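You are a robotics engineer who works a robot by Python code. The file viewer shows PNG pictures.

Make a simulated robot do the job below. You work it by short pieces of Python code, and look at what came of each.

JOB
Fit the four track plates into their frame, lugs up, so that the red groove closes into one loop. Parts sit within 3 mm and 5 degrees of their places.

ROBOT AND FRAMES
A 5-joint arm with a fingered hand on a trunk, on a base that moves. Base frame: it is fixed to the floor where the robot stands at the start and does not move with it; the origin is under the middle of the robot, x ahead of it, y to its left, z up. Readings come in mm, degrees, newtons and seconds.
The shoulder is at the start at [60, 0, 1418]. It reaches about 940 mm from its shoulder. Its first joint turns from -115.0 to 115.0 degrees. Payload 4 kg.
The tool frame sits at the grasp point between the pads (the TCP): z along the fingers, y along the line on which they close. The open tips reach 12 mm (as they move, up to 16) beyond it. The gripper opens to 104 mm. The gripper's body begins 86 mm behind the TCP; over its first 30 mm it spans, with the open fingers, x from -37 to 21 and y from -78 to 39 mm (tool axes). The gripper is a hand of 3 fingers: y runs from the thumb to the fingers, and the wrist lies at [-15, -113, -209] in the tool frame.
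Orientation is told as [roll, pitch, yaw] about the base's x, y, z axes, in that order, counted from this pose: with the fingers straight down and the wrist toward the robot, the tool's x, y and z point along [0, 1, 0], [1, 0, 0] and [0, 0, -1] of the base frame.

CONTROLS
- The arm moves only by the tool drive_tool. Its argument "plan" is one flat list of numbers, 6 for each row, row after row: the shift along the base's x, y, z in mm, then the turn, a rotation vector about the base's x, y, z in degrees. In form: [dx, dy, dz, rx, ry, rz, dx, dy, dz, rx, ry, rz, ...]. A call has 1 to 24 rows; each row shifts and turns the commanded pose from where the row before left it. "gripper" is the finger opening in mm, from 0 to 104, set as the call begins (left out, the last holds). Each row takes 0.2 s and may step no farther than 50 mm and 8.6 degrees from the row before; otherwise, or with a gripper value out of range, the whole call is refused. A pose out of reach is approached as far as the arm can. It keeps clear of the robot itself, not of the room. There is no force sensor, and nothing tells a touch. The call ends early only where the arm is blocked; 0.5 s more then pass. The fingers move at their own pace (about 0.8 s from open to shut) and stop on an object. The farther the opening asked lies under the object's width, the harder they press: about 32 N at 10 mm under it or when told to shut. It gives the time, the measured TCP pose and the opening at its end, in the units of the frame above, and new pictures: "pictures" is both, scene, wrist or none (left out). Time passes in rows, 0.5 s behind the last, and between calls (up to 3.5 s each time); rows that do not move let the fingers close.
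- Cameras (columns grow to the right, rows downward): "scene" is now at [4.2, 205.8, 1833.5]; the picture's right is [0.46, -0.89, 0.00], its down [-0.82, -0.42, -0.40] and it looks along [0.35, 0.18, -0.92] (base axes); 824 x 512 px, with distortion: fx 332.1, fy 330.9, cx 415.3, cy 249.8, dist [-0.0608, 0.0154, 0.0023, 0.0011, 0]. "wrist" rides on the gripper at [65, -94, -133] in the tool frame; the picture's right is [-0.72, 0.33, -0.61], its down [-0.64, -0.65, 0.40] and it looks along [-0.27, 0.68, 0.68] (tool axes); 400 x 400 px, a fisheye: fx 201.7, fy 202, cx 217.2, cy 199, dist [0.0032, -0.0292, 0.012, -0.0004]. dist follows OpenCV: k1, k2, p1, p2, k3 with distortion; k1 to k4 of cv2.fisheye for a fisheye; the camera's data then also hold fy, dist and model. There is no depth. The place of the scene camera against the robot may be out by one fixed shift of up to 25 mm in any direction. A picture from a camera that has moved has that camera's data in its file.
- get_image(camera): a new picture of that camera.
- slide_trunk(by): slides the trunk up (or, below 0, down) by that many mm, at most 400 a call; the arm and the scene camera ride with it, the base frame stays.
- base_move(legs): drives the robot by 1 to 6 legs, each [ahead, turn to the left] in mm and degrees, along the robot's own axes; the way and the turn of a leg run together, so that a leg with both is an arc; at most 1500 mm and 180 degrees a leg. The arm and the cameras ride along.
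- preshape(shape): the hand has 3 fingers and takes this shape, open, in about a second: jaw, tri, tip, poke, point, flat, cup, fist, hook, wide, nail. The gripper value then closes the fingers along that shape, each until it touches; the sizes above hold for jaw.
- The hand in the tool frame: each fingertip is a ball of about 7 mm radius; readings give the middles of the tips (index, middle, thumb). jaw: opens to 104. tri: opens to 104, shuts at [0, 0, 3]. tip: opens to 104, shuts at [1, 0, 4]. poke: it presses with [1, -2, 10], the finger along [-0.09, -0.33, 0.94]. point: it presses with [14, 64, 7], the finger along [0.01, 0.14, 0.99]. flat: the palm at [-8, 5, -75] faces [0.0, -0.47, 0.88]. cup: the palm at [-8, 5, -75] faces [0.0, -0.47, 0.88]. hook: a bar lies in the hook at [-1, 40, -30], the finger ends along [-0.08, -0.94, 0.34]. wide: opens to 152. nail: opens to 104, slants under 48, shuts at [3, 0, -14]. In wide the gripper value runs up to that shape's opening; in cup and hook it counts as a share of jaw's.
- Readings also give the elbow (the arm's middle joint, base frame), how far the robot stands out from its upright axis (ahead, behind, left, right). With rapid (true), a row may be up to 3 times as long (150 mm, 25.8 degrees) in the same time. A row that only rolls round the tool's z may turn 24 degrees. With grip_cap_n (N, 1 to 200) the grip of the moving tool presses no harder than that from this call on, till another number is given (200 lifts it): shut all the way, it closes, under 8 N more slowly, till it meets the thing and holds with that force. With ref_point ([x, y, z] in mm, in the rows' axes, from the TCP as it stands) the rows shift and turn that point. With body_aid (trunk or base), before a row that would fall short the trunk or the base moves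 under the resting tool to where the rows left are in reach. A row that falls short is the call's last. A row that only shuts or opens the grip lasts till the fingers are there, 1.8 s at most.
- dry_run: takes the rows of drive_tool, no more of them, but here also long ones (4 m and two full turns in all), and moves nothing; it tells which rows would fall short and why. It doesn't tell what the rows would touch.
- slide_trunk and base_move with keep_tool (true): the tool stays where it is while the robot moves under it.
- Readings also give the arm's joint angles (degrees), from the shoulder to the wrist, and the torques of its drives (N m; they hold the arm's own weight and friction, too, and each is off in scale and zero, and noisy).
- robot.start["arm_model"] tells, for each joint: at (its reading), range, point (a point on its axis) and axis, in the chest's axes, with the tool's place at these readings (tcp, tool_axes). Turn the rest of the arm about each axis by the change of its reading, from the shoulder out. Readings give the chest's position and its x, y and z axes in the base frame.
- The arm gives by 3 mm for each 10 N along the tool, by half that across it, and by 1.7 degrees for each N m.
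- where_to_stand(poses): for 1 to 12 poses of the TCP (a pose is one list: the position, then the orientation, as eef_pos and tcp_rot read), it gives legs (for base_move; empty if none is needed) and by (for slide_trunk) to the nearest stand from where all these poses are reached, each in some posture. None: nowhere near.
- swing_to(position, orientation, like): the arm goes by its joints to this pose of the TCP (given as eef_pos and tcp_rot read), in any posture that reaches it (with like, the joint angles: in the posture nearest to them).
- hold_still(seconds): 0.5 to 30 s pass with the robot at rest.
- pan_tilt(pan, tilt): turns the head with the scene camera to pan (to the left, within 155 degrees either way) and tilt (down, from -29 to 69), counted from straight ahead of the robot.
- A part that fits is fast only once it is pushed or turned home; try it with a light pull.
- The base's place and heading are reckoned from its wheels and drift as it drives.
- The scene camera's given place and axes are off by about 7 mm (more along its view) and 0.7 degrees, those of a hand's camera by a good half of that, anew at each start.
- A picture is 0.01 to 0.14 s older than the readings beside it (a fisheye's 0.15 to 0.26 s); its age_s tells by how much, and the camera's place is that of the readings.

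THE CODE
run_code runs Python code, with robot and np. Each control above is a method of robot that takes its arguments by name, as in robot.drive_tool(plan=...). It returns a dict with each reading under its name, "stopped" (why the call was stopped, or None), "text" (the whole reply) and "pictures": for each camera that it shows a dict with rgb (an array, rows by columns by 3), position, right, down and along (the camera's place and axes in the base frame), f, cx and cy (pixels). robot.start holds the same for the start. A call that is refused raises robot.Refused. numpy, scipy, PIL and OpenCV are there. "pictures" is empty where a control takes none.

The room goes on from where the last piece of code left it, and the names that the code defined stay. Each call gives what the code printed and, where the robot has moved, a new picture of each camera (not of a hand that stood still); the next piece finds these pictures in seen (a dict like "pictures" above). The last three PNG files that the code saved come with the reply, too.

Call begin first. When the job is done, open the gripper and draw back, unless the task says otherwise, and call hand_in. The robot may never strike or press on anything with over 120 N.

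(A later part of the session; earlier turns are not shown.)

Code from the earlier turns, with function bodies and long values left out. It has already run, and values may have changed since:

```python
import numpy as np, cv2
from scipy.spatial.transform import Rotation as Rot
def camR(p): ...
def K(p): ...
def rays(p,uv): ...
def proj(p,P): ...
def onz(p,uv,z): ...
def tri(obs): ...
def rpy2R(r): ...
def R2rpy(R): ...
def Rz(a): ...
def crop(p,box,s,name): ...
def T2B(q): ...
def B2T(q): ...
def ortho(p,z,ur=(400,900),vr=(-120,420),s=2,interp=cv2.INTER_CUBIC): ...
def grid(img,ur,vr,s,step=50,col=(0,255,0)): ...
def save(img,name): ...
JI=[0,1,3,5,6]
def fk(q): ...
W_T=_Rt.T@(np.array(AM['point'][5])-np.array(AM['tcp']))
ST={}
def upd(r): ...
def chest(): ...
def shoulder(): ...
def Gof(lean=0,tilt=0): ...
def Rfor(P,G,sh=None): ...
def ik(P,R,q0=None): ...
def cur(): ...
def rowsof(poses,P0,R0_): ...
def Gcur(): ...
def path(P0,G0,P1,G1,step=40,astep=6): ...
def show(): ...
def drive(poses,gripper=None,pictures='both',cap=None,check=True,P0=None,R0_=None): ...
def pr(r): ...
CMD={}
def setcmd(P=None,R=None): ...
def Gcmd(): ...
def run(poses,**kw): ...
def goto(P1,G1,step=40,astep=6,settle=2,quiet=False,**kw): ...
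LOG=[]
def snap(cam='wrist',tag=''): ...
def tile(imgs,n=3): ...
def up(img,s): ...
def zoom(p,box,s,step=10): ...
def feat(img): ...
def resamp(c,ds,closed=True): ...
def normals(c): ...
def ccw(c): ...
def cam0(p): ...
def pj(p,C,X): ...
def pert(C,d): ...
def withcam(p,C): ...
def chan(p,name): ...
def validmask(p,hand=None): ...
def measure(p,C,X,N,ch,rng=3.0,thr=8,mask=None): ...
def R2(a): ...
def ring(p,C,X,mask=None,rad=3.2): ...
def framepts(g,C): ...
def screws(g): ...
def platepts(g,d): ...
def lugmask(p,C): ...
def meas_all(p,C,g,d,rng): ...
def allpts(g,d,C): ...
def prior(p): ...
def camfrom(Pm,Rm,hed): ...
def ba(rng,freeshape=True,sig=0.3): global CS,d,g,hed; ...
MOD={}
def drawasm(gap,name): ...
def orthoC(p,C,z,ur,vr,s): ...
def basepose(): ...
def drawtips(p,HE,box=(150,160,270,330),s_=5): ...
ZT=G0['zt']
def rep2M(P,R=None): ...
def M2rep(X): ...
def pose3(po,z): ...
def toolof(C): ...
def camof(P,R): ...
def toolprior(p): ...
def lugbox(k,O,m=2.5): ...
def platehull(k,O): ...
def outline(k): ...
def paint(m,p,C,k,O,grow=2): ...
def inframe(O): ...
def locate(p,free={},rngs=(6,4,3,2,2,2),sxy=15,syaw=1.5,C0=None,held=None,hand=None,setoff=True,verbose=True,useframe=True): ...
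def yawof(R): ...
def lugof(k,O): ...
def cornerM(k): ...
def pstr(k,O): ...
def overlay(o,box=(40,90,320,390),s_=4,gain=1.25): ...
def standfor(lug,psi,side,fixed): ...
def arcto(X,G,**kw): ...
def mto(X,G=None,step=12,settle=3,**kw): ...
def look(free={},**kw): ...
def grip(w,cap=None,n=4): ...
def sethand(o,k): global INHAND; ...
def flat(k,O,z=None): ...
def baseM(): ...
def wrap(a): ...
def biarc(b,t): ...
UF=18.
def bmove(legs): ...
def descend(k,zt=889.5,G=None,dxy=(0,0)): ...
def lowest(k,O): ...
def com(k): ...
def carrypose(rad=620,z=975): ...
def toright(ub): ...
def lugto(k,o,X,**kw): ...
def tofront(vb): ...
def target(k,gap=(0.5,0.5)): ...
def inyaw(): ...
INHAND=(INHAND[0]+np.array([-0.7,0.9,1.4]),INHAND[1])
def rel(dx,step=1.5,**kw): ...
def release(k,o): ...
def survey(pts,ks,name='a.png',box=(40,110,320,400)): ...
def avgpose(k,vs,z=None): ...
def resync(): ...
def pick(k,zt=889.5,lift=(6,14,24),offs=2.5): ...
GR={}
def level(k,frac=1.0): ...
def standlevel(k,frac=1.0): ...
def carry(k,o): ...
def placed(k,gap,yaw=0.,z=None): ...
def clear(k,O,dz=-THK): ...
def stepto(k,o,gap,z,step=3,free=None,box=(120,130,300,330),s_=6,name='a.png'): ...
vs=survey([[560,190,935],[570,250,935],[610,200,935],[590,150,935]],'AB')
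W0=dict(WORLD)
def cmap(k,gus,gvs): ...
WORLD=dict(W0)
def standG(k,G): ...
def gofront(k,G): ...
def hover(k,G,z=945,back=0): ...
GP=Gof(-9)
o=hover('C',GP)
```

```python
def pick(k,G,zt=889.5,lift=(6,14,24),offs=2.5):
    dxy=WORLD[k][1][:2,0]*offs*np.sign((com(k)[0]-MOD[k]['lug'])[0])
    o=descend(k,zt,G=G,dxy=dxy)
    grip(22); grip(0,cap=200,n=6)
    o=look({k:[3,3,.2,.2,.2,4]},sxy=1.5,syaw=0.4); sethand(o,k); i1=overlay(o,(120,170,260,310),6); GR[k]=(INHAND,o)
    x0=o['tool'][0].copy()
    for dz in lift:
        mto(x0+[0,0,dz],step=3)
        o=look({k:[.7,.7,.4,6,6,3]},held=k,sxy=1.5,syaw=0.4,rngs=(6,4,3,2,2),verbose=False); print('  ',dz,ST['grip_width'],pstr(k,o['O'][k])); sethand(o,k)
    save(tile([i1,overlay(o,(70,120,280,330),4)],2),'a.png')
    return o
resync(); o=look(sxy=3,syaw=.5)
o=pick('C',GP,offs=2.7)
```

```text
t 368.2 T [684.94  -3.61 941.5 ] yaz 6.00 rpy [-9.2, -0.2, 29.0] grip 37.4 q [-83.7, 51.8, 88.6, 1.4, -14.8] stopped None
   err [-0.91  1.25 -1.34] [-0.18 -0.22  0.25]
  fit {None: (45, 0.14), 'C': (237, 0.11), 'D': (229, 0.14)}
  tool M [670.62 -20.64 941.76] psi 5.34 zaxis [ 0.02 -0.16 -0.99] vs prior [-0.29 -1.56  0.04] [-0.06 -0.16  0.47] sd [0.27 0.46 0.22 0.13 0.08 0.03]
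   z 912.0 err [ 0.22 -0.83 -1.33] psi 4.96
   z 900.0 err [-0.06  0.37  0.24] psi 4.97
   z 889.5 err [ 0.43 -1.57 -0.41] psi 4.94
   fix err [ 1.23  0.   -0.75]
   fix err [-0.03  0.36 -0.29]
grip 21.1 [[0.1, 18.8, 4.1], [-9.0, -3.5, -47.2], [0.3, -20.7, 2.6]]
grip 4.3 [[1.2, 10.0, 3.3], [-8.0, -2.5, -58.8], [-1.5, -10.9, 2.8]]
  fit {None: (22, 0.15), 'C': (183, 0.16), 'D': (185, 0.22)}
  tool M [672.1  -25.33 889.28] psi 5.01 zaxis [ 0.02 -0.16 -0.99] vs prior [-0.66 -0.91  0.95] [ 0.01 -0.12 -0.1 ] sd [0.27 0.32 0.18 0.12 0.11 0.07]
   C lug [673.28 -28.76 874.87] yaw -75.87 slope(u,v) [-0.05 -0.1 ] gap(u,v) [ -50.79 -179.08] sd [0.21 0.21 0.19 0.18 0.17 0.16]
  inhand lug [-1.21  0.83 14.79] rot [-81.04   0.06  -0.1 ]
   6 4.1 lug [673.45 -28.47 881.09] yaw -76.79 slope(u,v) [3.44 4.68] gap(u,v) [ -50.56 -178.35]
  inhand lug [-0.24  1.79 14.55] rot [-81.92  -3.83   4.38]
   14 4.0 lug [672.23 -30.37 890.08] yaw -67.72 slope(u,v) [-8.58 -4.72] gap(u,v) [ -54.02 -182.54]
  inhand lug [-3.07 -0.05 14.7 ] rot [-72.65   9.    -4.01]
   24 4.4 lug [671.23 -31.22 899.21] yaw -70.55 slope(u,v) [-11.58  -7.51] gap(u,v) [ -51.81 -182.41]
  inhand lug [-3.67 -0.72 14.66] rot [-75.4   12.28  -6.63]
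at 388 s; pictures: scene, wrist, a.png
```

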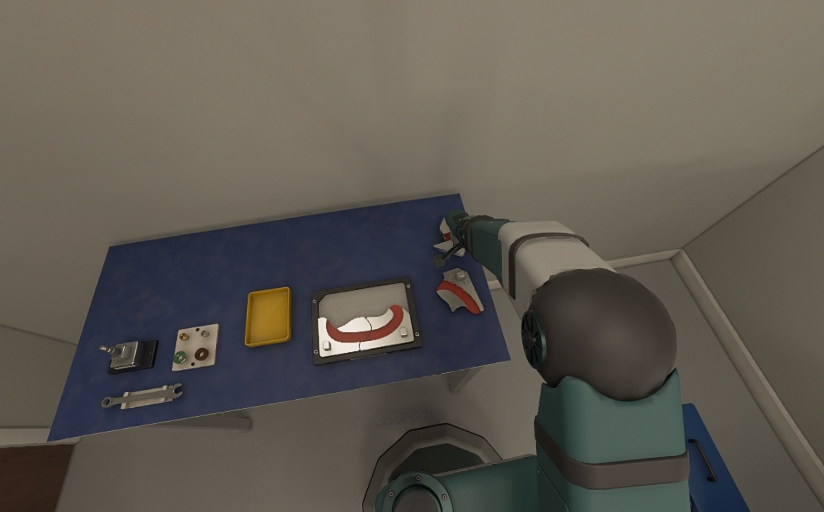

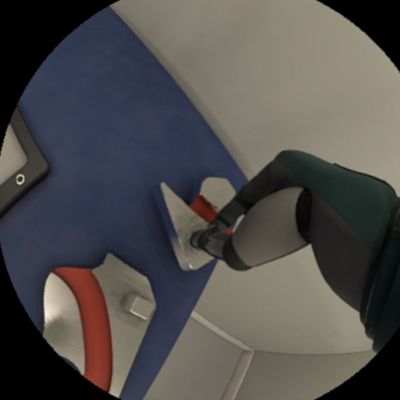

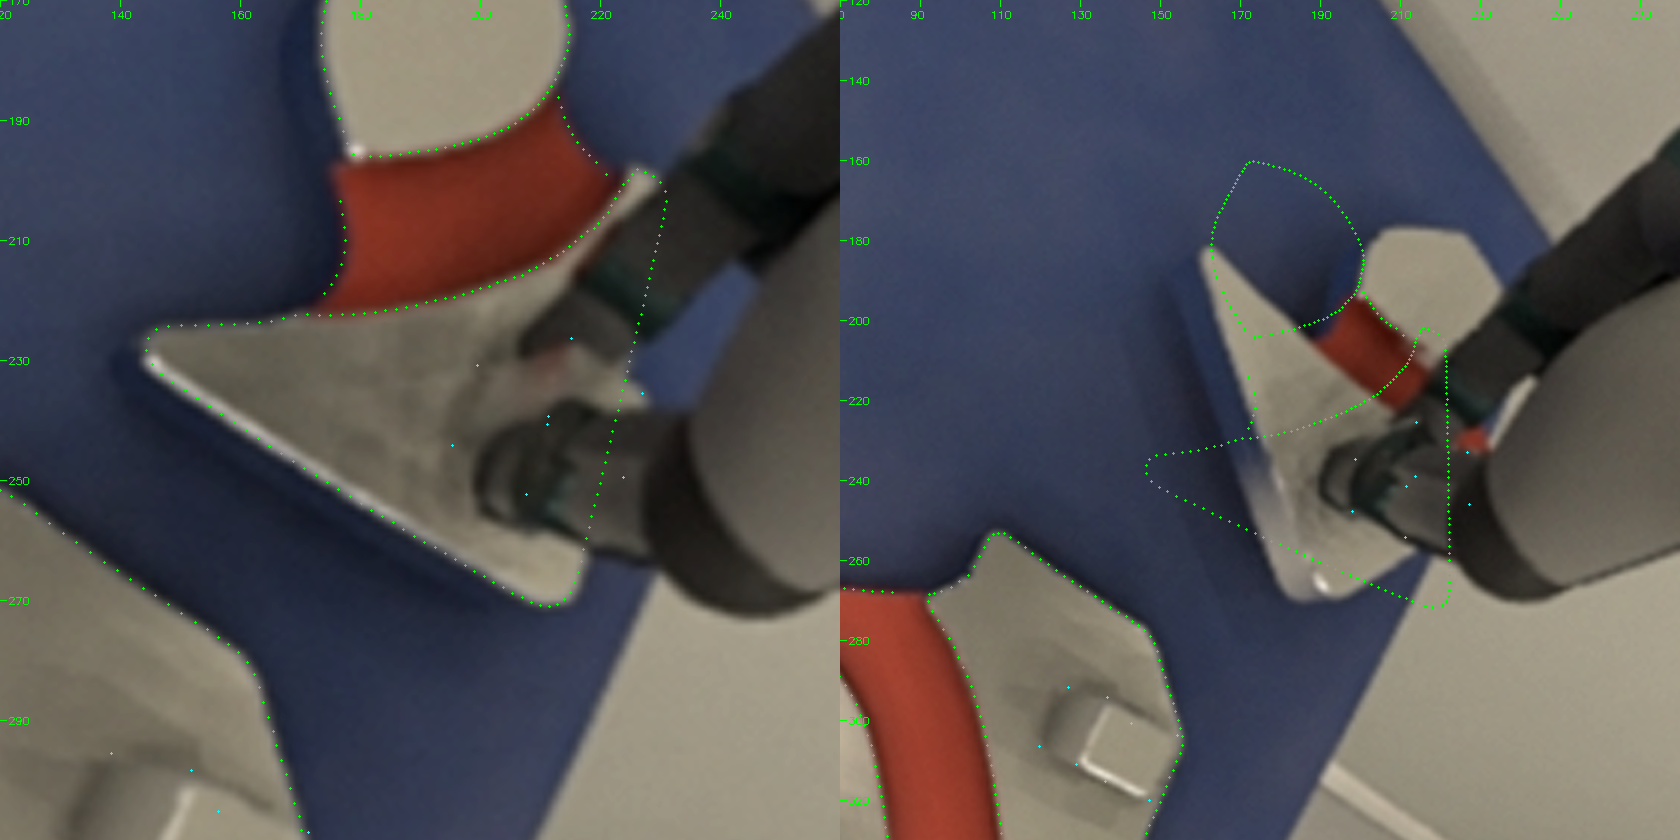

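```python
def search(p,k,C,yaws,tilts=((0,0),)):
    global INHAND
    ih0=GR[k][0]; res=[]; Rt=toolof(C)[1]; l=np.r_[MOD[k]['lug'],10]
    for y in yaws:
        for t in tilts:
            dR=Rt.T@Rot.from_rotvec(np.radians([t[0],t[1],0])).as_matrix()@Rz(y)@Rt
            c=ih0[0]+ih0[1]@l; INHAND=(c+dR@(ih0[0]-c),dR@ih0[1])
            o=locate(p,{k:[3,3,2,10,10,8]},held=k,sxy=1.5,syaw=.4,C0=C,setoff=False,verbose=False,rngs=(10,8,6,4,3,2,2))
            t_=[x for x in o['terms'] if x[0]==k][0]; O=o['O'][k]
            r=np.sum((pj(p,o['C'],t_[1]@O[1].T+O[0])-t_[2])*t_[3],1); res.append(((np.abs(r)<0.5).sum(),y,t,o))
    res.sort(key=lambda x:-x[0]); return res
p=LOG[-1]; res=search(p,'C',o['C'],(-30,-40,-50,-60),((0,0),(0,8)))
for n,y,t,oo in res[:4]: print(n,y,t,pstr('C',oo['O']['C']),lowest('C',oo['O']['C']))
o=res[0][3]; sethand(o,'C'); print(ST['fingertips'])
save(tile([overlay(o,(130,150,270,290),6),zoom(LOG[-2],(130,150,270,290),6),zoom(LOG[-3],(130,150,270,290),6),zoom(seen['wrist'],(130,150,270,290),6)],2),'a.png')
```

```text
111 -40 (0, 8) lug [670.13 -22.78 899.29] yaw -118.09 slope(u,v) [-3.9   0.74] gap(u,v) [ -33.72 -155.05] 892.5823623585634
111 -50 (0, 8) lug [670.09 -22.74 899.34] yaw -118.12 slope(u,v) [-3.89  0.71] gap(u,v) [ -33.67 -154.99] 892.6475600825888
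110 -30 (0, 0) lug [670.18 -22.82 899.23] yaw -118.06 slope(u,v) [-3.88  0.78] gap(u,v) [ -33.77 -155.11] 892.5280196873593
110 -30 (0, 8) lug [670.19 -22.82 899.24] yaw -118.05 slope(u,v) [-3.9   0.78] gap(u,v) [ -33.78 -155.12] 892.5091156207357
  inhand lug [ 4.75 -1.06 13.26] rot [-123.31    3.82    1.08]
[[2.0, 10.2, 2.9], [-8.0, -2.5, -58.8], [10.9, -9.1, 2.2]]
at 388 s; pictures: a.png
```

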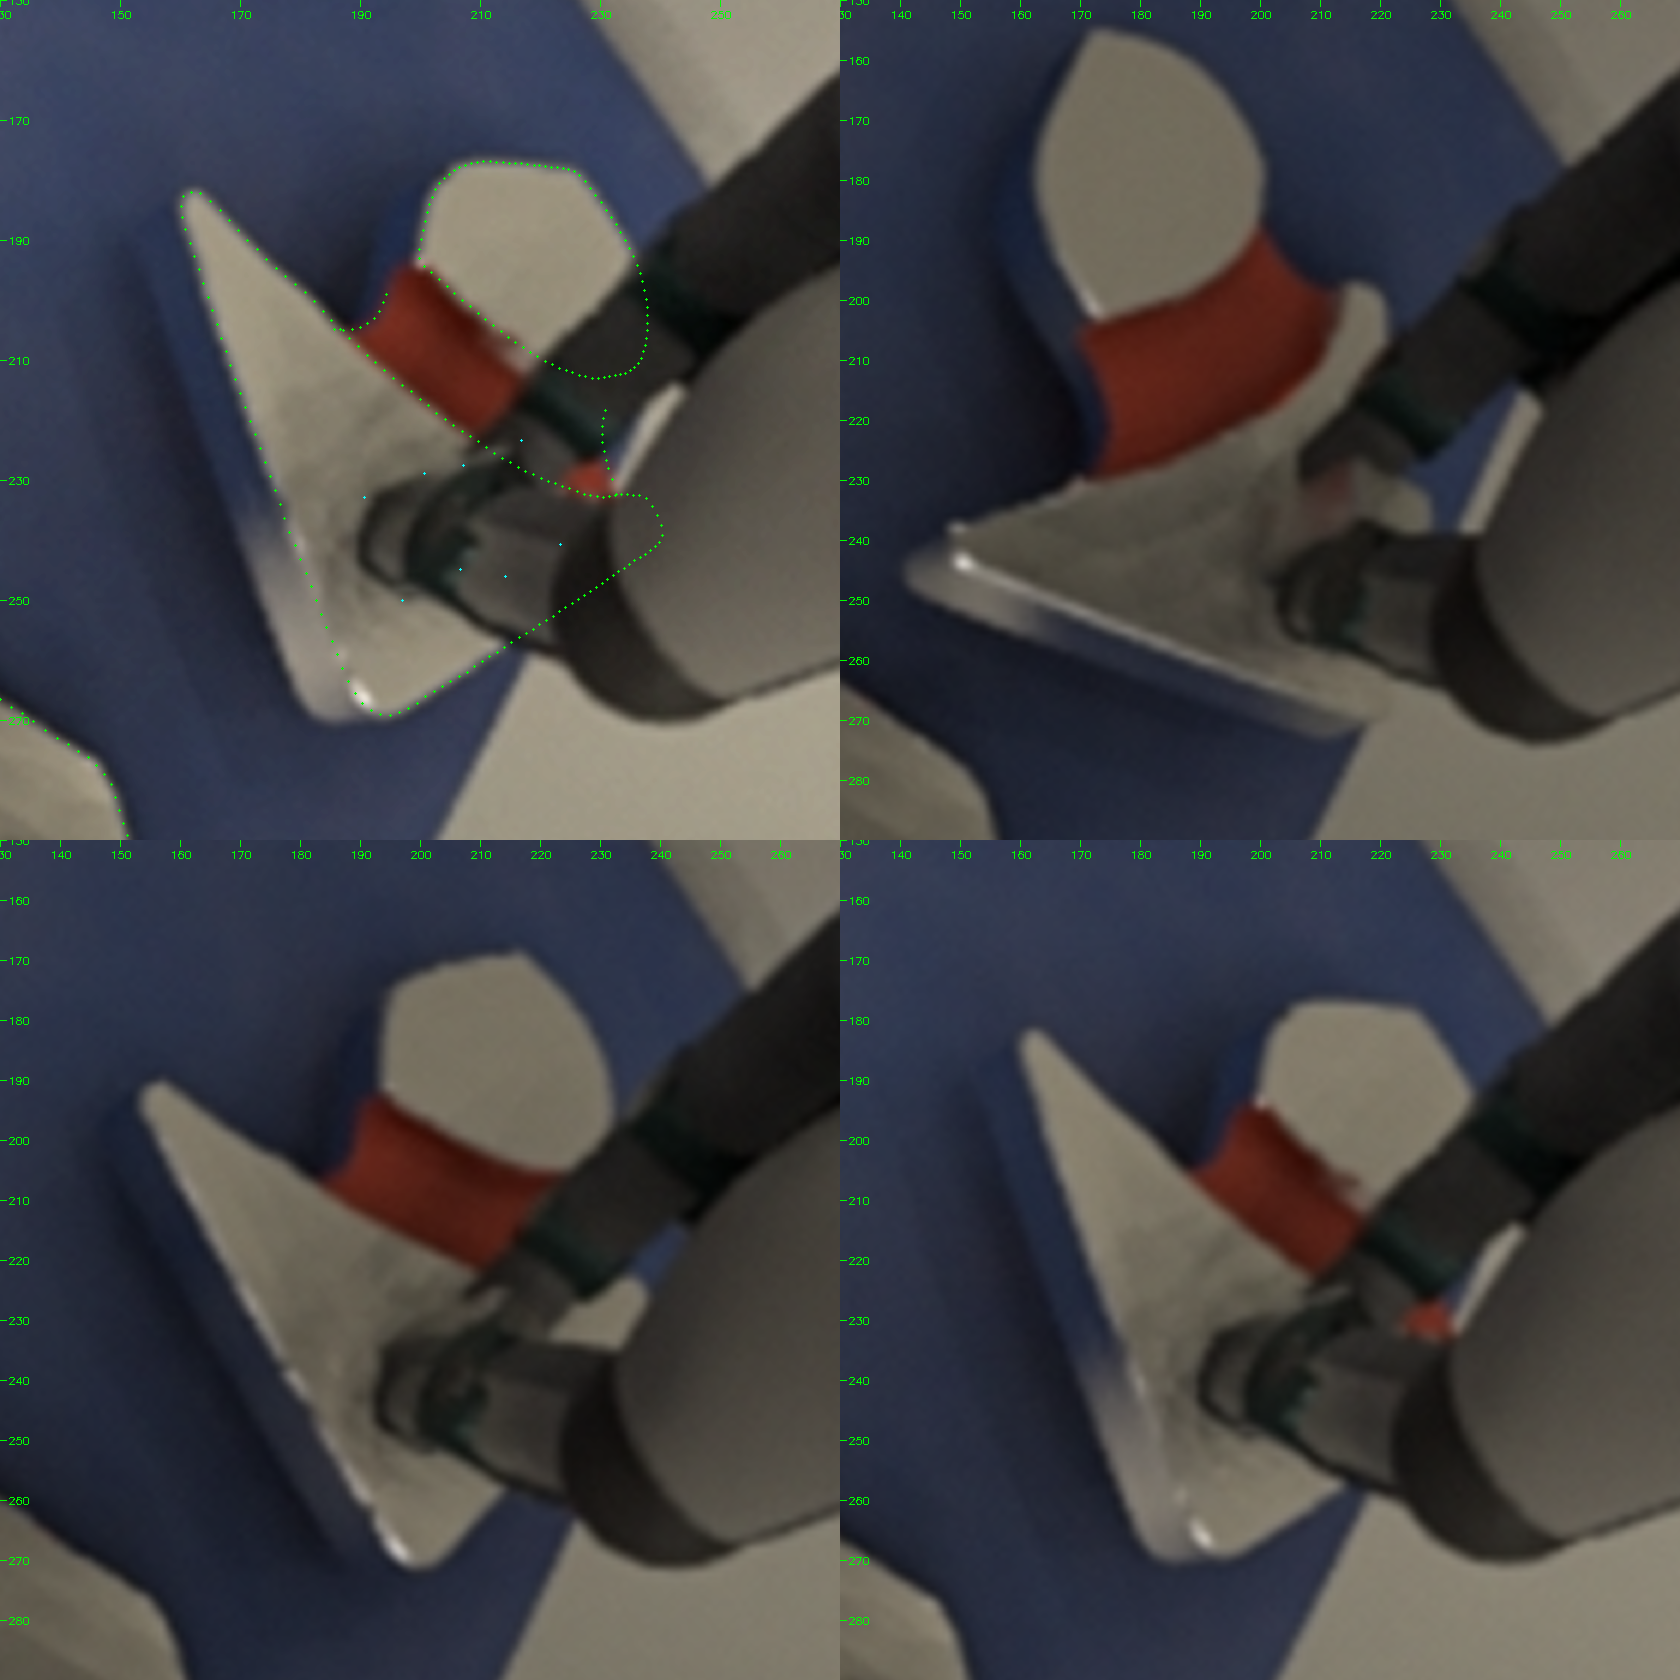

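```python
rel([2,15,-10],step=5,settle=0); rel([0,0,-14.5],step=4); print(ST['fingertips'],ST['grip_width'])
p1=snap()
grip(40,n=5); print(ST['fingertips']); rel([0,0,45],step=8)
robot.hold_still(seconds=0.5); p=snap()
def findflat(p,k,lug,yaws,z=None):
    res=[]
    for y in yaws:
        R=Rz(y); WORLD[k]=(np.r_[lug,ZT if z is None else z]-R@np.r_[MOD[k]['lug'],0],R)
        o=locate(p,{k:[8,8,.2,.1,.1,10]},sxy=2,syaw=.4,setoff=False,verbose=False,rngs=(10,8,6,4,3,2,2))
        t_=[x for x in o['terms'] if x[0]==k][0]; O=o['O'][k]
        r=np.sum((pj(p,o['C'],t_[1]@O[1].T+O[0])-t_[2])*t_[3],1); res.append(((np.abs(r)<0.5).sum(),o))
    n,o=max(res,key=lambda x:x[0]); WORLD[k]=flat(k,o['O'][k],z); print(n,pstr(k,WORLD[k])); return o
o=findflat(p,'C',[672,-8],range(-140,-55,12)); o=locate(p,sxy=2,syaw=.4)
save(tile([zoom(p1,(90,130,290,330),4),overlay(o,(70,140,270,340),4)],2),'a.png')
```

```text
[[4.8, -15.8, -5.0], [-9.6, 0.2, -52.4], [-5.3, 10.3, -4.7]] 0.1
grip 41.7 [[0.0, 26.6, 4.0], [-8.8, -4.1, -47.5], [-0.1, -27.9, 2.7]]
[[0.0, 26.6, 4.0], [-8.8, -4.1, -47.5], [-0.1, -27.9, 2.7]]
26 lug [679.28 -12.87 874.91] yaw -52.62 slope(u,v) [-0.  0.] gap(u,v) [ -68.78 -167.43]
  fit {None: (48, 0.13), 'C': (53, 0.58), 'D': (210, 0.15)}
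  tool M [674.18 -10.56 933.71] psi 6.44 zaxis [ 0.02 -0.16 -0.99] vs prior [ 0.99 -0.5   1.36] [-0.02 -0.03  0.05] sd [0.37 0.47 0.24 0.14 0.11 0.06]
at 396 s; pictures: scene, wrist, a.png
```

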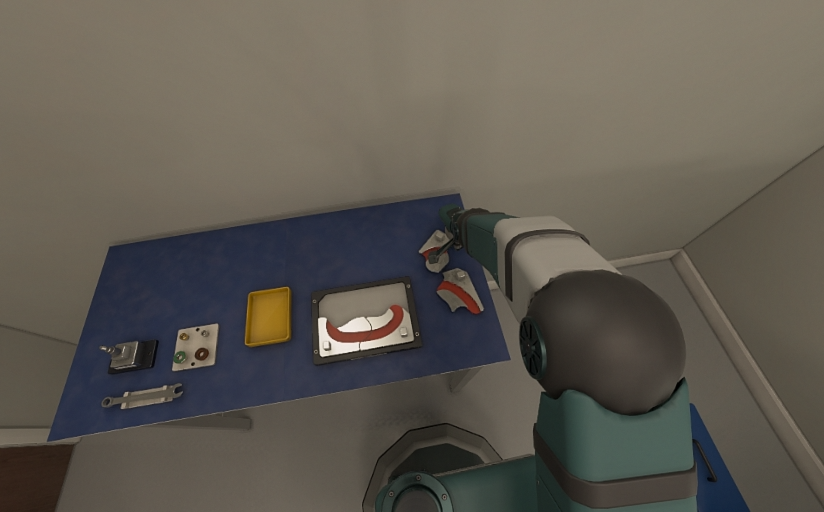

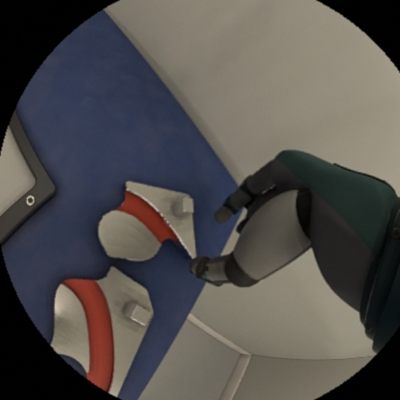

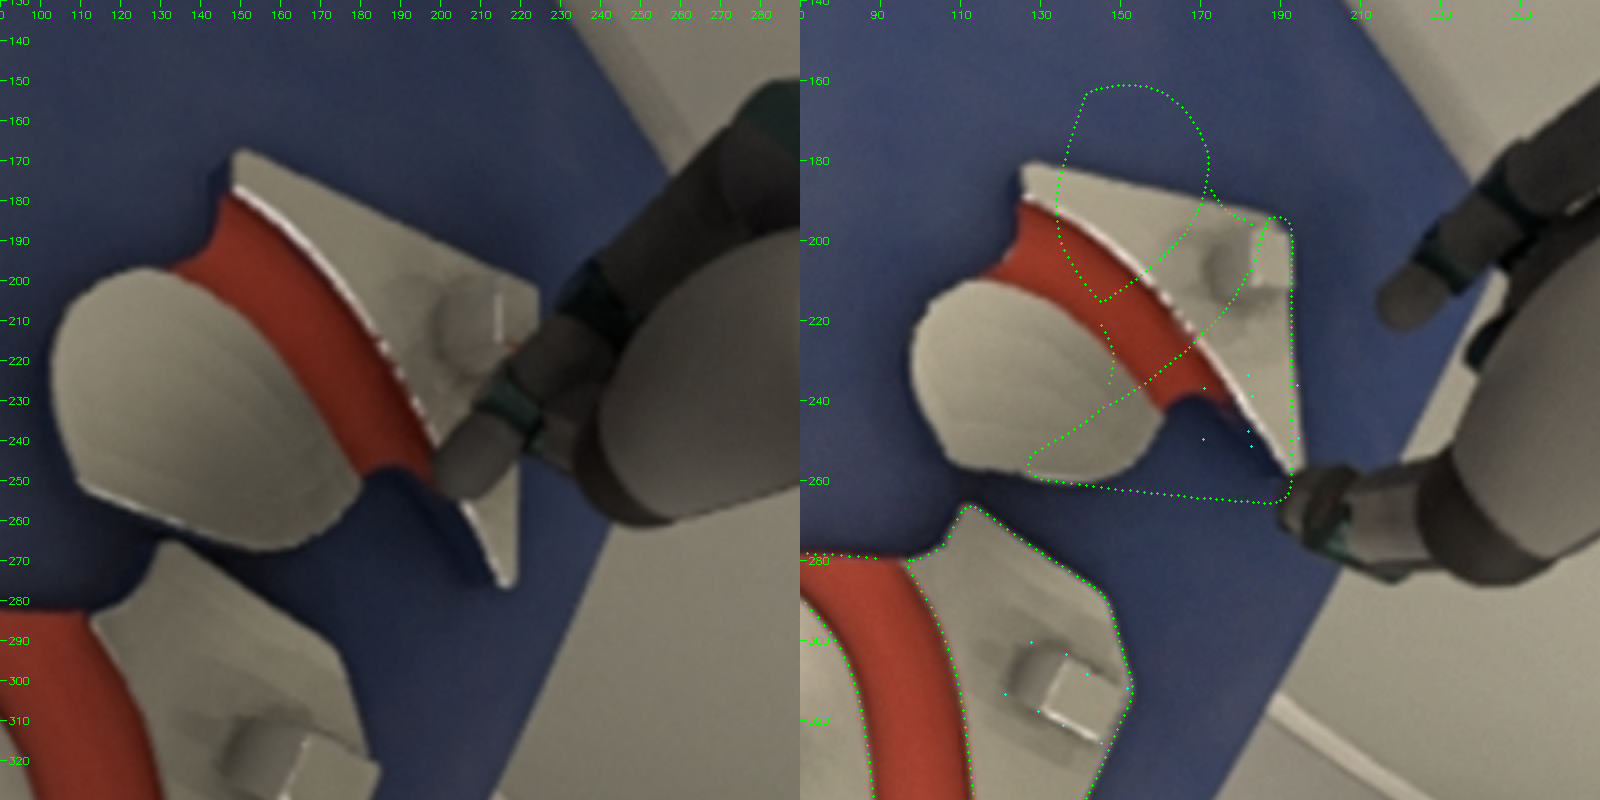

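```python
lg=onz(withcam(p,o['C']),[(187,206)],895); lg=B2T(lg)[0,:2]; print(lg)
o=findflat(p,'C',lg,range(15,65,10))
o=locate(p,{'C':[2,2,.2,.1,.1,2],'D':[2,2,.2,.1,.1,2]},sxy=2,syaw=.4); print('D before',pstr('D',WORLD['D']))
save(overlay(o,(10,120,250,400),4),'a.png')
```

```text
[708.18  12.22]
178 lug [710.93  12.27 874.91] yaw 43.97 slope(u,v) [-0. -0.] gap(u,v) [-136.39 -111.55]
  fit {None: (48, 0.1), 'C': (225, 0.26), 'D': (211, 0.14)}
  tool M [674.07 -10.51 934.18] psi 6.46 zaxis [ 0.02 -0.16 -0.99] vs prior [-0.06  0.21  1.34] [-0.11 -0.19 -0.06] sd [0.51 0.62 0.38 0.15 0.13 0.23]
   C lug [711.03  12.24 874.87] yaw 44.01 slope(u,v) [-0.02  0.05] gap(u,v) [-136.48 -111.56] sd [0.55 0.55 0.19 0.1  0.1  0.29]
   D lug [592.04 -14.87 874.92] yaw -80.94 slope(u,v) [-0.01 -0.02] gap(u,v) [-15.74 366.38] sd [0.64 0.25 0.19 0.1  0.1  0.27]
D before lug [592.   -14.7  874.91] yaw -80.89 slope(u,v) [-0.  0.] gap(u,v) [-15.71 366.18]
at 396 s; pictures: a.png
```

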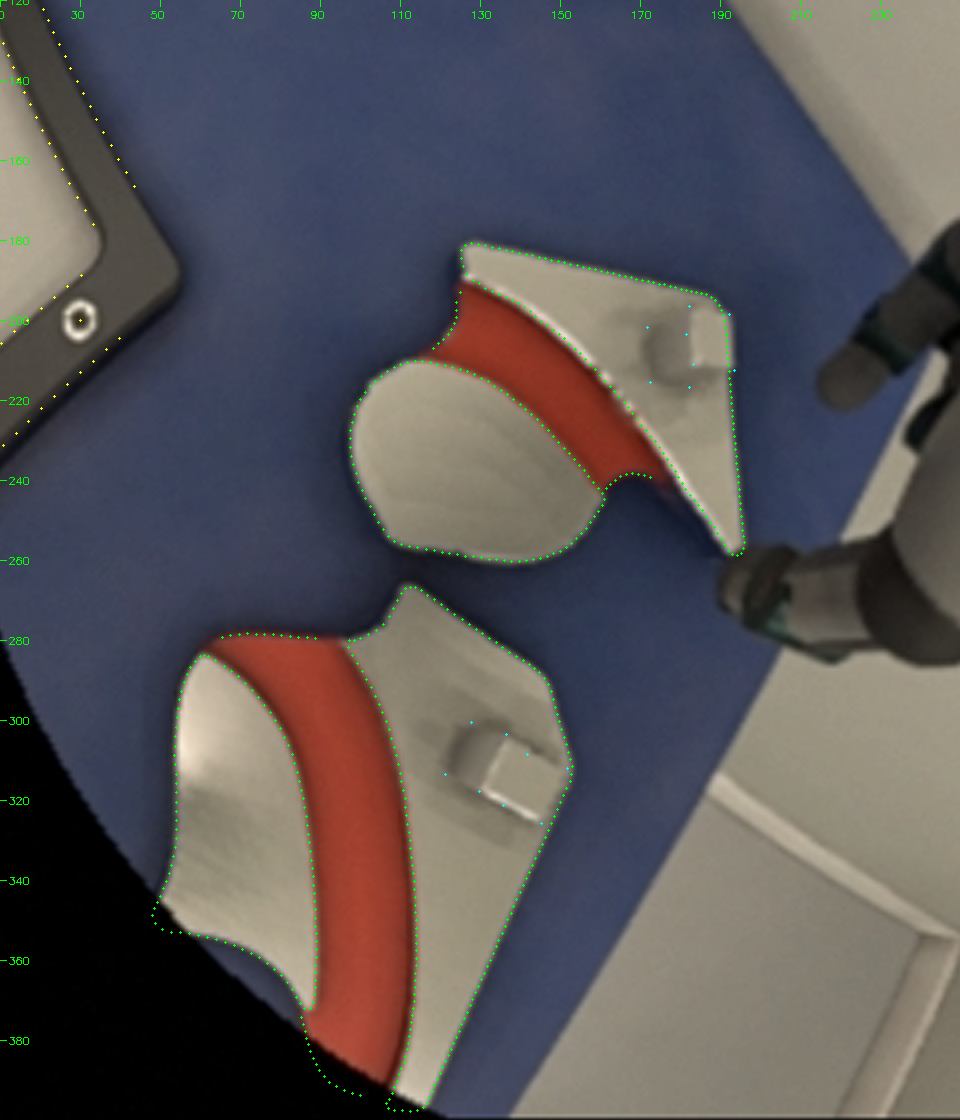

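```python
WORLD['C']=flat('C',o['O']['C'])
rel([0,0,40],step=15)
arcto(carrypose(600),Gof(),step=25,pictures='none')
b=baseM(); bmove([[float(b[1]+92),0]]); b=baseM()
def azat(b,k,G):
    sh=b[:2]+60*np.array([np.cos(np.radians(b[2])),np.sin(np.radians(b[2]))]); R=Rfor(lugof(k,WORLD[k]),G,np.r_[sh,0]); return np.degrees(np.arctan2(R[1,1],R[0,1])),np.linalg.norm(lugof(k,WORLD[k])[:2]-sh)
def arcend(b,rad,a):
    ar=np.radians(a); c=rad*ar*np.sinc(ar/2/np.pi); h=np.radians(b[2])+ar/2; return b+[c*np.cos(h),c*np.sin(h),a]
from scipy.optimize import brentq
want=yawof(WORLD['C'][1]); a=brentq(lambda a: azat(arcend(b,350,a),'C',Gof())[0]-want,20,85); print(a,arcend(b,350,a),azat(arcend(b,350,a),'C',Gof()))
bmove([[float(350*np.radians(a)),float(a)]]); print(azat(baseM(),'C',Gof()),want)
o=hover('C',Gof()); save(overlay(o,(0,0,400,400),3),'a.png')
```

```text
t 398.6 T [627.13  76.22 971.8 ] yaz 0.70 rpy [-0.1, -0.3, 23.7] grip 41.7 q [-89.9, 41.2, 103.8, -2.3, -0.2] stopped None
base M [ 14.78 -89.38 -90.19] stopped None cmd-vs-read [-1.82  2.76  2.9 ] stands [286.0, 286.0, 651.0, 326.0]
64.91080553536342 [ 215.32 -407.02  -25.28] (np.float64(43.846697464817545), np.float64(626.7328986852725))
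base M [ 211.89 -403.21  -24.79] stopped None cmd-vs-read [ 1.61 -0.52  2.8 ] stands [286.0, 286.0, 652.0, 326.0]
(np.float64(43.36104124124993), np.float64(625.988813335149)) 43.84669746481753
t 407.1 T [724.87  32.88 942.1 ] yaz 43.80 rpy [-0.2, 0.0, 66.8] grip 41.7 q [-68.2, 47.9, 96.6, -1.5, -0.1] stopped None
  fit {None: (154, 0.14), 'A': (47, 0.87), 'B': (2, 1.37), 'C': (230, 0.24), 'D': (162, 0.1)}
  tool M [712.12  10.53 943.12] psi 43.56 zaxis [ 0. -0. -1.] vs prior [ 1.09 -3.17  0.17] [-0.05 -0.17  0.25] sd [0.42 0.27 0.2  0.07 0.11 0.03]
base [ 215.6  -408.04  -24.43] want psi 133.84669746481757
at 408 s; pictures: scene, wrist, a.png
```

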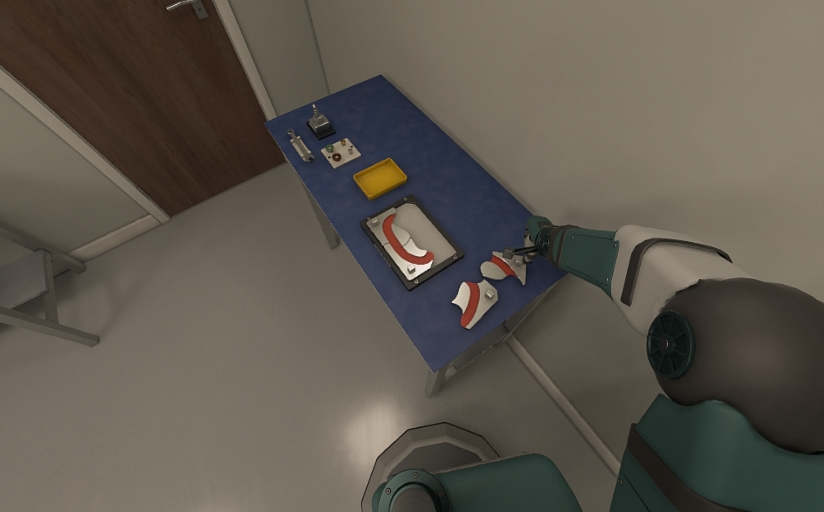

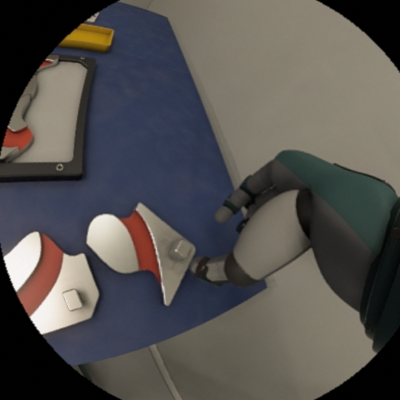

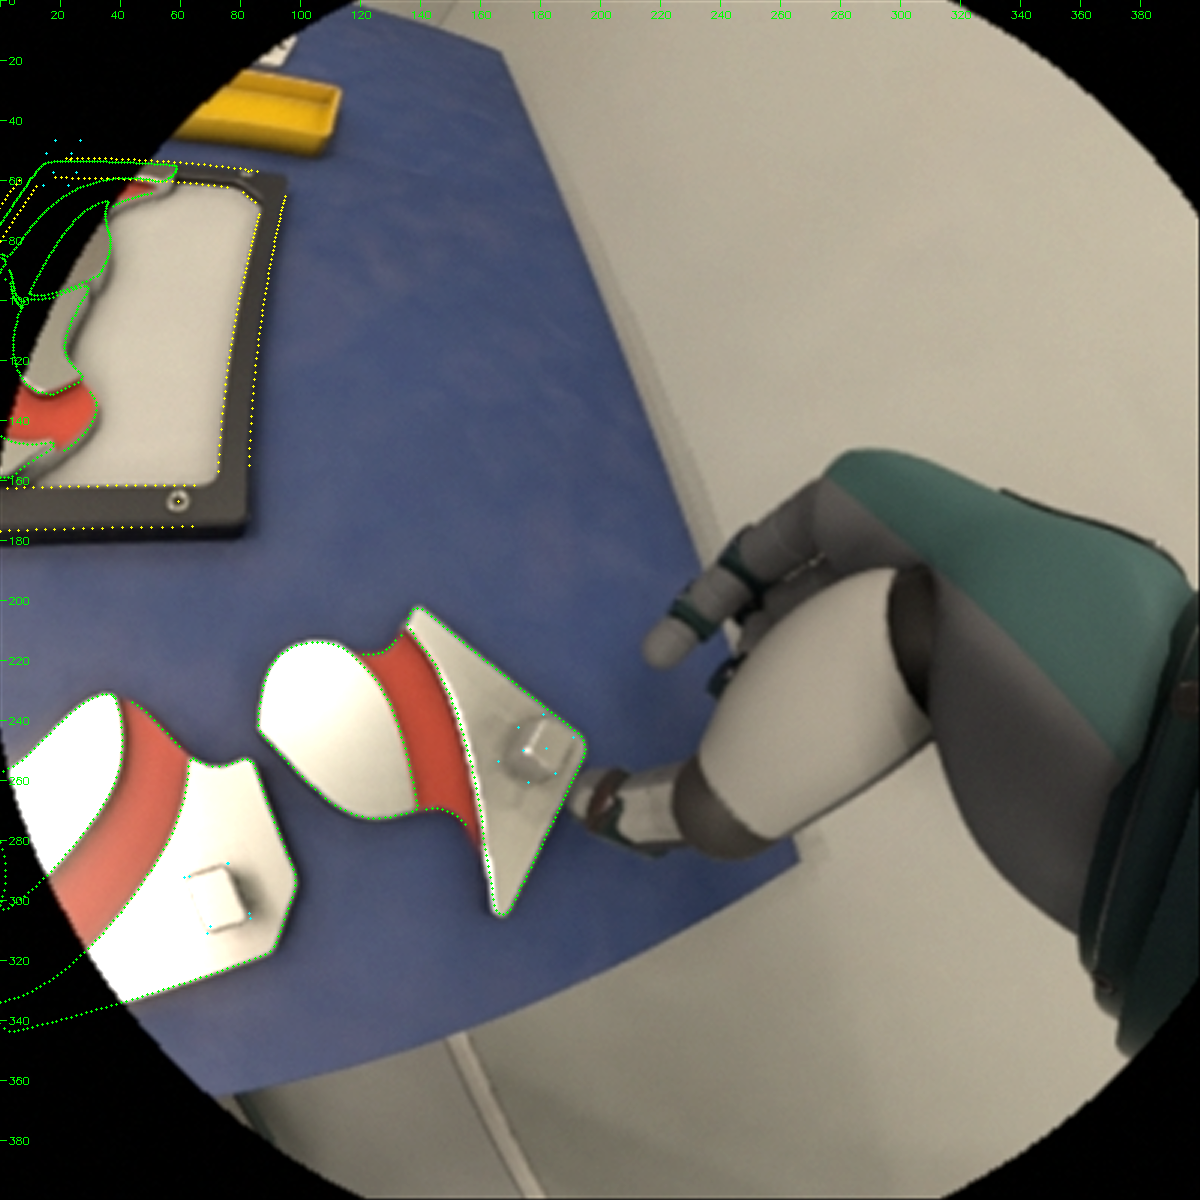

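```python
o=look({'C':[1,1,.2,.1,.1,1]},sxy=2,syaw=.4); WORLD['C']=flat('C',o['O']['C'])
o=descend('C',889.5,G=Gof(),dxy=WORLD['C'][1][:2,1]*1.0)
grip(24)
for cap in(15,20,25):
    grip(0,cap=cap,n=6)
    o=look({'C':[2,2,.2,.2,.2,4]},sxy=1.5,syaw=0.4,verbose=False); print(cap,pstr('C',o['O']['C'])); sethand(o,'C')
GR['C']=(INHAND,o); save(overlay(o,(80,160,260,340),5),'a.png')
```

```text
fit {None: (150, 0.13), 'A': (44, 0.89), 'B': (3, 1.35), 'C': (229, 0.21), 'D': (161, 0.09)}
  tool M [712.17  10.76 942.92] psi 43.60 zaxis [ 0. -0. -1.] vs prior [ 0.04 -0.7   1.91] [-0.01 -0.12 -0.06] sd [0.45 0.27 0.23 0.07 0.13 0.04]
   C lug [710.84  12.07 874.83] yaw 43.51 slope(u,v) [0.02 0.01] gap(u,v) [-136.29 -112.  ] sd [0.16 0.22 0.19 0.1  0.1  0.18]
   z 912.0 err [-1.09  0.14  2.65] psi 43.73
   z 900.0 err [ 0.38  0.41 -1.01] psi 43.71
   z 889.5 err [ 0.82 -1.59 -0.14] psi 43.66
   fix err [-0.31 -0.35 -0.5 ]
grip 24.7 [[0.2, 19.0, 3.9], [-8.8, -4.1, -47.5], [-0.6, -20.6, 2.6]]
grip 14.0 [[0.9, 12.5, 3.1], [-7.6, -2.6, -59.2], [0.2, -14.1, 2.3]]
15 lug [711.39  12.13 874.96] yaw 43.72 slope(u,v) [ 0.06 -0.03] gap(u,v) [-136.84 -111.82]
  inhand lug [-1.35  0.28 14.58] rot [-0.17 -0.02 -0.06]
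grip 11.7 [[4.1, 11.6, 3.6], [-7.6, -2.6, -59.2], [-0.4, -11.8, 2.1]]
20 lug [711.44  12.91 874.92] yaw 55.44 slope(u,v) [ 0.1  -0.07] gap(u,v) [-136.4  -104.59]
  inhand lug [-0.76  0.63 14.74] rot [11.51 -0.02 -0.11]
grip 11.4 [[1.0, 11.5, 4.4], [-7.6, -2.6, -59.2], [5.0, -12.3, 1.3]]
25 lug [709.86  14.13 874.91] yaw 31.08 slope(u,v) [ 0.11 -0.02] gap(u,v) [-134.35 -116.74]
  inhand lug [ 1.21  0.35 14.73] rot [-12.87  -0.07  -0.09]
at 423 s; pictures: scene, wrist, a.png
```

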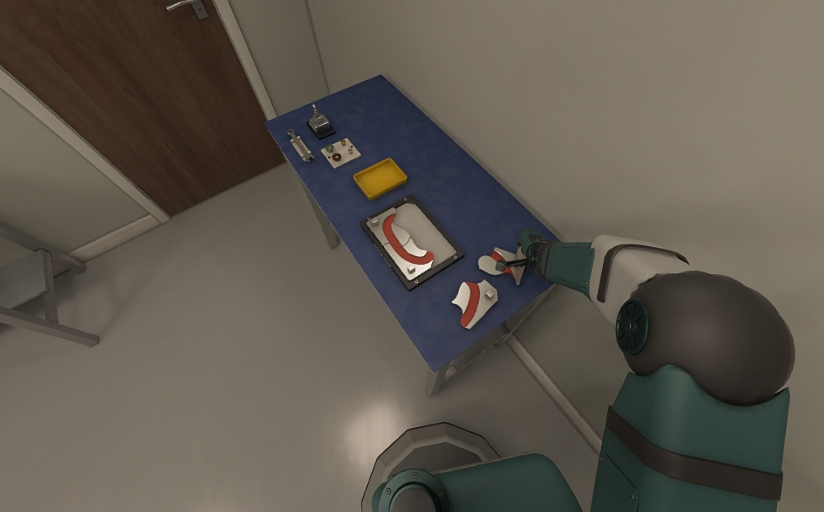

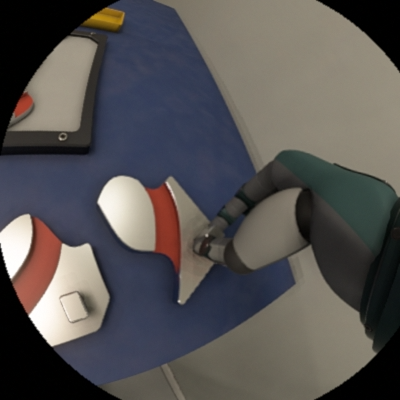

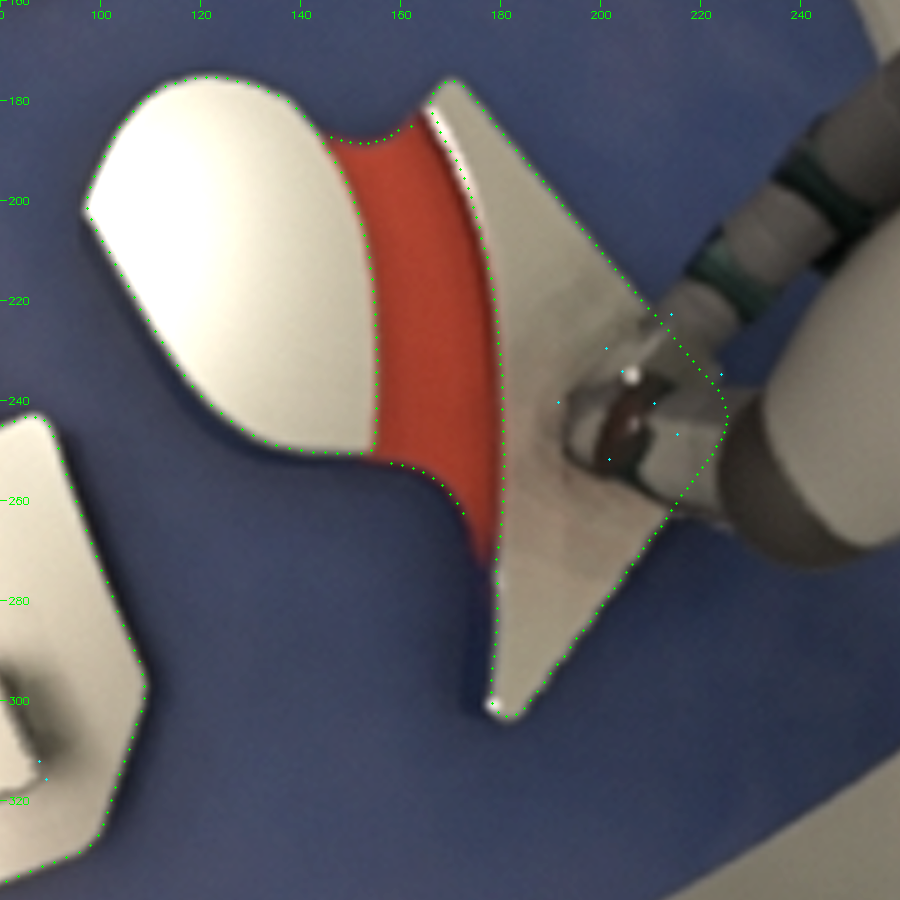

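```python
def watch(k,n=4,free=[3,3,.2,.2,.2,15],held=None):
    for i in range(n):
        upd(robot.hold_still(seconds=0.5)); p=snap()
        o=locate(p,{k:free},held=held,sxy=1.5,syaw=0.4,verbose=False,rngs=(14,10,8,6,4,3,2,2)); print('  ',ST['t'],ST['grip_width'],ST['fingertips'][0],ST['fingertips'][2],pstr(k,o['O'][k])[:75])
    return o
grip(0,cap=14,n=3)
o=watch('C',5)
```

```text
grip 11.2 [[1.0, 11.5, 4.4], [-7.6, -2.6, -59.2], [-1.5, -13.2, 3.3]]
   425.0 11.9 [1.0, 11.5, 4.4] [-1.5, -13.2, 3.3] lug [711.82  11.72 874.93] yaw 50.07 slope(u,v) [0.07 0.01] gap(u,v) [-137.
   425.5 12.2 [1.0, 11.5, 4.4] [-1.5, -13.2, 3.3] lug [711.53  11.82 874.94] yaw 49.59 slope(u,v) [0.08 0.03] gap(u,v) [-136.
   426.0 12.0 [1.0, 11.5, 4.4] [0.2, -13.1, 3.4] lug [711.52  11.83 874.94] yaw 49.58 slope(u,v) [0.09 0.02] gap(u,v) [-136.
   426.5 12.0 [1.0, 11.5, 4.4] [0.2, -13.1, 3.4] lug [710.98  12.43 874.92] yaw 48.92 slope(u,v) [0.09 0.05] gap(u,v) [-136.
   427.0 12.0 [1.0, 11.5, 4.4] [0.2, -13.1, 3.4] lug [710.99  12.41 874.93] yaw 48.90 slope(u,v) [0.08 0.06] gap(u,v) [-136.
at 427 s; pictures: scene, wrist
```

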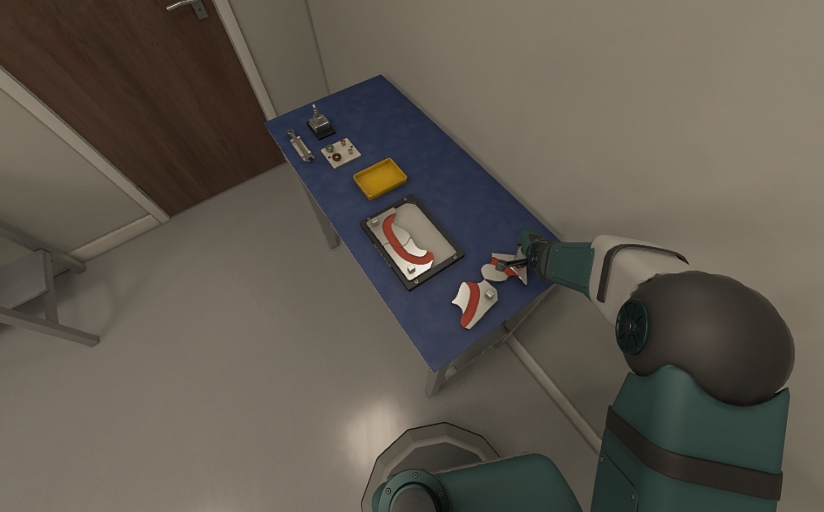

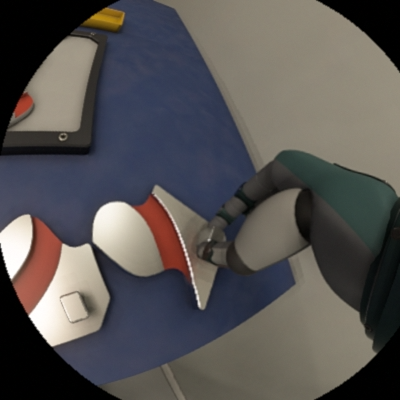

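```python
grip(40,n=4); WORLD['C']=flat('C',o['O']['C'])
o=look({'C':[2,2,.2,.1,.1,4]},sxy=1.5,syaw=.4); WORLD['C']=flat('C',o['O']['C'])
def centre(k,o,xoff=1.0,z=890,tol=0.5):
    for i in range(4):
        P,R=o['tool']; l=lugof(k,WORLD[k]); X=l-R[:,0]*xoff; X[2]=z+l[2]-ZT; e=P-X; print('   centre err',e)
        if np.abs(e[:2]).max()<tol and abs(e[2])<0.9: break
        mto(X+0.2*e,step=5); o=look(sxy=1.5,syaw=.4,verbose=False)
    return o
o=centre('C',o,1.2)
grip(24); grip(0,cap=26,n=5)
o=watch('C',3); sethand(o,'C')
for i in range(2):
    run([(CMD['P'],CMD['R'])]*2,pictures='none'); o=watch('C',1)
```

```text
grip 40.6 [[0.5, 26.9, 4.4], [-7.3, -3.6, -47.4], [-0.3, -27.5, 2.8]]
  fit {None: (134, 0.17), 'A': (16, 1.1), 'C': (198, 0.28), 'D': (135, 0.12)}
  tool M [710.32  13.   890.74] psi 43.76 zaxis [ 0. -0. -1.] vs prior [-0.37 -0.39  1.64] [-0.08 -0.09 -0.09] sd [0.32 0.23 0.18 0.08 0.12 0.04]
   C lug [710.94  11.94 874.83] yaw 48.48 slope(u,v) [0.03 0.02] gap(u,v) [-136.36 -109.38] sd [0.14 0.22 0.18 0.09 0.1  0.18]
   centre err [-1.46  1.92  0.74]
   centre err [-0.23  0.13 -0.45]
grip 22.5 [[0.1, 18.5, 3.9], [-9.0, -4.5, -46.5], [0.5, -19.9, 2.8]]
grip 9.9 [[1.1, 10.3, 3.8], [-7.6, -3.1, -55.3], [-0.2, -12.7, 2.5]]
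   434.9 9.9 [1.1, 10.3, 3.8] [-0.2, -12.7, 2.5] lug [710.45  11.54 874.82] yaw 47.95 slope(u,v) [0.08 0.05] gap(u,v) [-135.
   435.4 9.9 [1.1, 10.3, 3.8] [-0.2, -12.7, 2.5] lug [710.46  11.82 874.82] yaw 48.21 slope(u,v) [0.09 0.05] gap(u,v) [-135.
   435.9 9.9 [1.1, 10.3, 3.8] [-0.2, -12.7, 2.5] lug [710.43  11.67 874.81] yaw 48.10 slope(u,v) [0.08 0.05] gap(u,v) [-135.
  inhand lug [ 1.23 -0.64 14.17] rot [ 4.27 -0.09 -0.02]
   437.1 9.8 [1.1, 12.3, 4.4] [0.3, -12.7, 1.6] lug [710.46  11.91 874.82] yaw 48.17 slope(u,v) [0.08 0.04] gap(u,v) [-135.
   438.0 9.8 [1.1, 12.3, 4.4] [0.3, -12.7, 1.6] lug [710.46  12.02 874.83] yaw 48.23 slope(u,v) [0.08 0.03] gap(u,v) [-135.
at 438 s; pictures: scene, wrist
```

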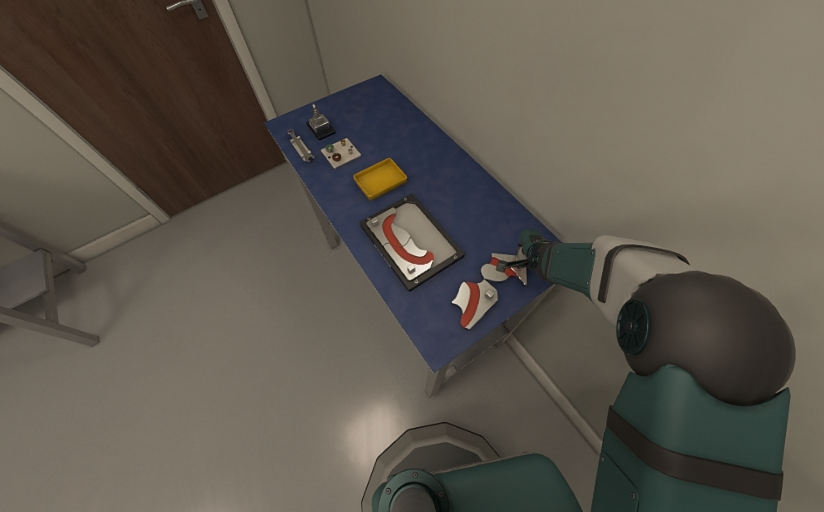

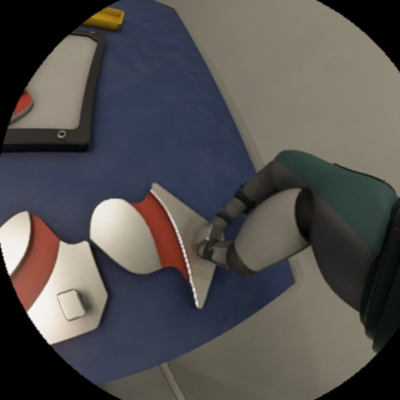

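```python
sethand(o,'C'); GR['C']=(INHAND,o)
def liftsafe(k,o,steps):
    y0=inyaw()
    for dx in steps:
        rel(dx,step=2.5)
        o=look({k:[.8,.8,.5,8,8,6]},held=k,sxy=1.5,syaw=0.4,rngs=(10,8,6,4,3,2,2),verbose=False); sethand(o,k)
        f=ST['fingertips']; print('  ',ST['grip_width'],f[0],f[2],pstr(k,o['O'][k])[:70],'lowest %.1f'%lowest(k,o['O'][k]))
        if abs(wrap(inyaw()-y0))>7 or abs(f[0][0]-f[2][0])>4: print('SWING'); break
    return o
o=liftsafe('C',o,[[3,0,4],[3,0,5],[0,0,5],[0,0,5],[0,0,5]])
save(overlay(o,(80,160,260,340),5),'a.png')
```

```text
inhand lug [ 1.35 -0.33 14.14] rot [ 4.37 -0.08 -0.03]
  inhand lug [ 0.96 -0.42 14.19] rot [ 4.11  0.02 -2.27]
   9.8 [1.1, 12.3, 4.4] [0.3, -12.7, 1.6] lug [714.07  11.89 877.52] yaw 47.92 slope(u,v) [ 1.55 -1.66] gap(u,v) lowest 874.0
  inhand lug [ 1.64 -0.24 14.16] rot [-4.18  0.19 -6.06]
   9.9 [1.1, 12.3, 4.4] [3.0, -12.4, 1.9] lug [716.72  12.57 883.28] yaw 39.60 slope(u,v) [ 4.04 -4.51] gap(u,v) lowest 873.5
SWING
at 442 s; pictures: scene, wrist, a.png
```

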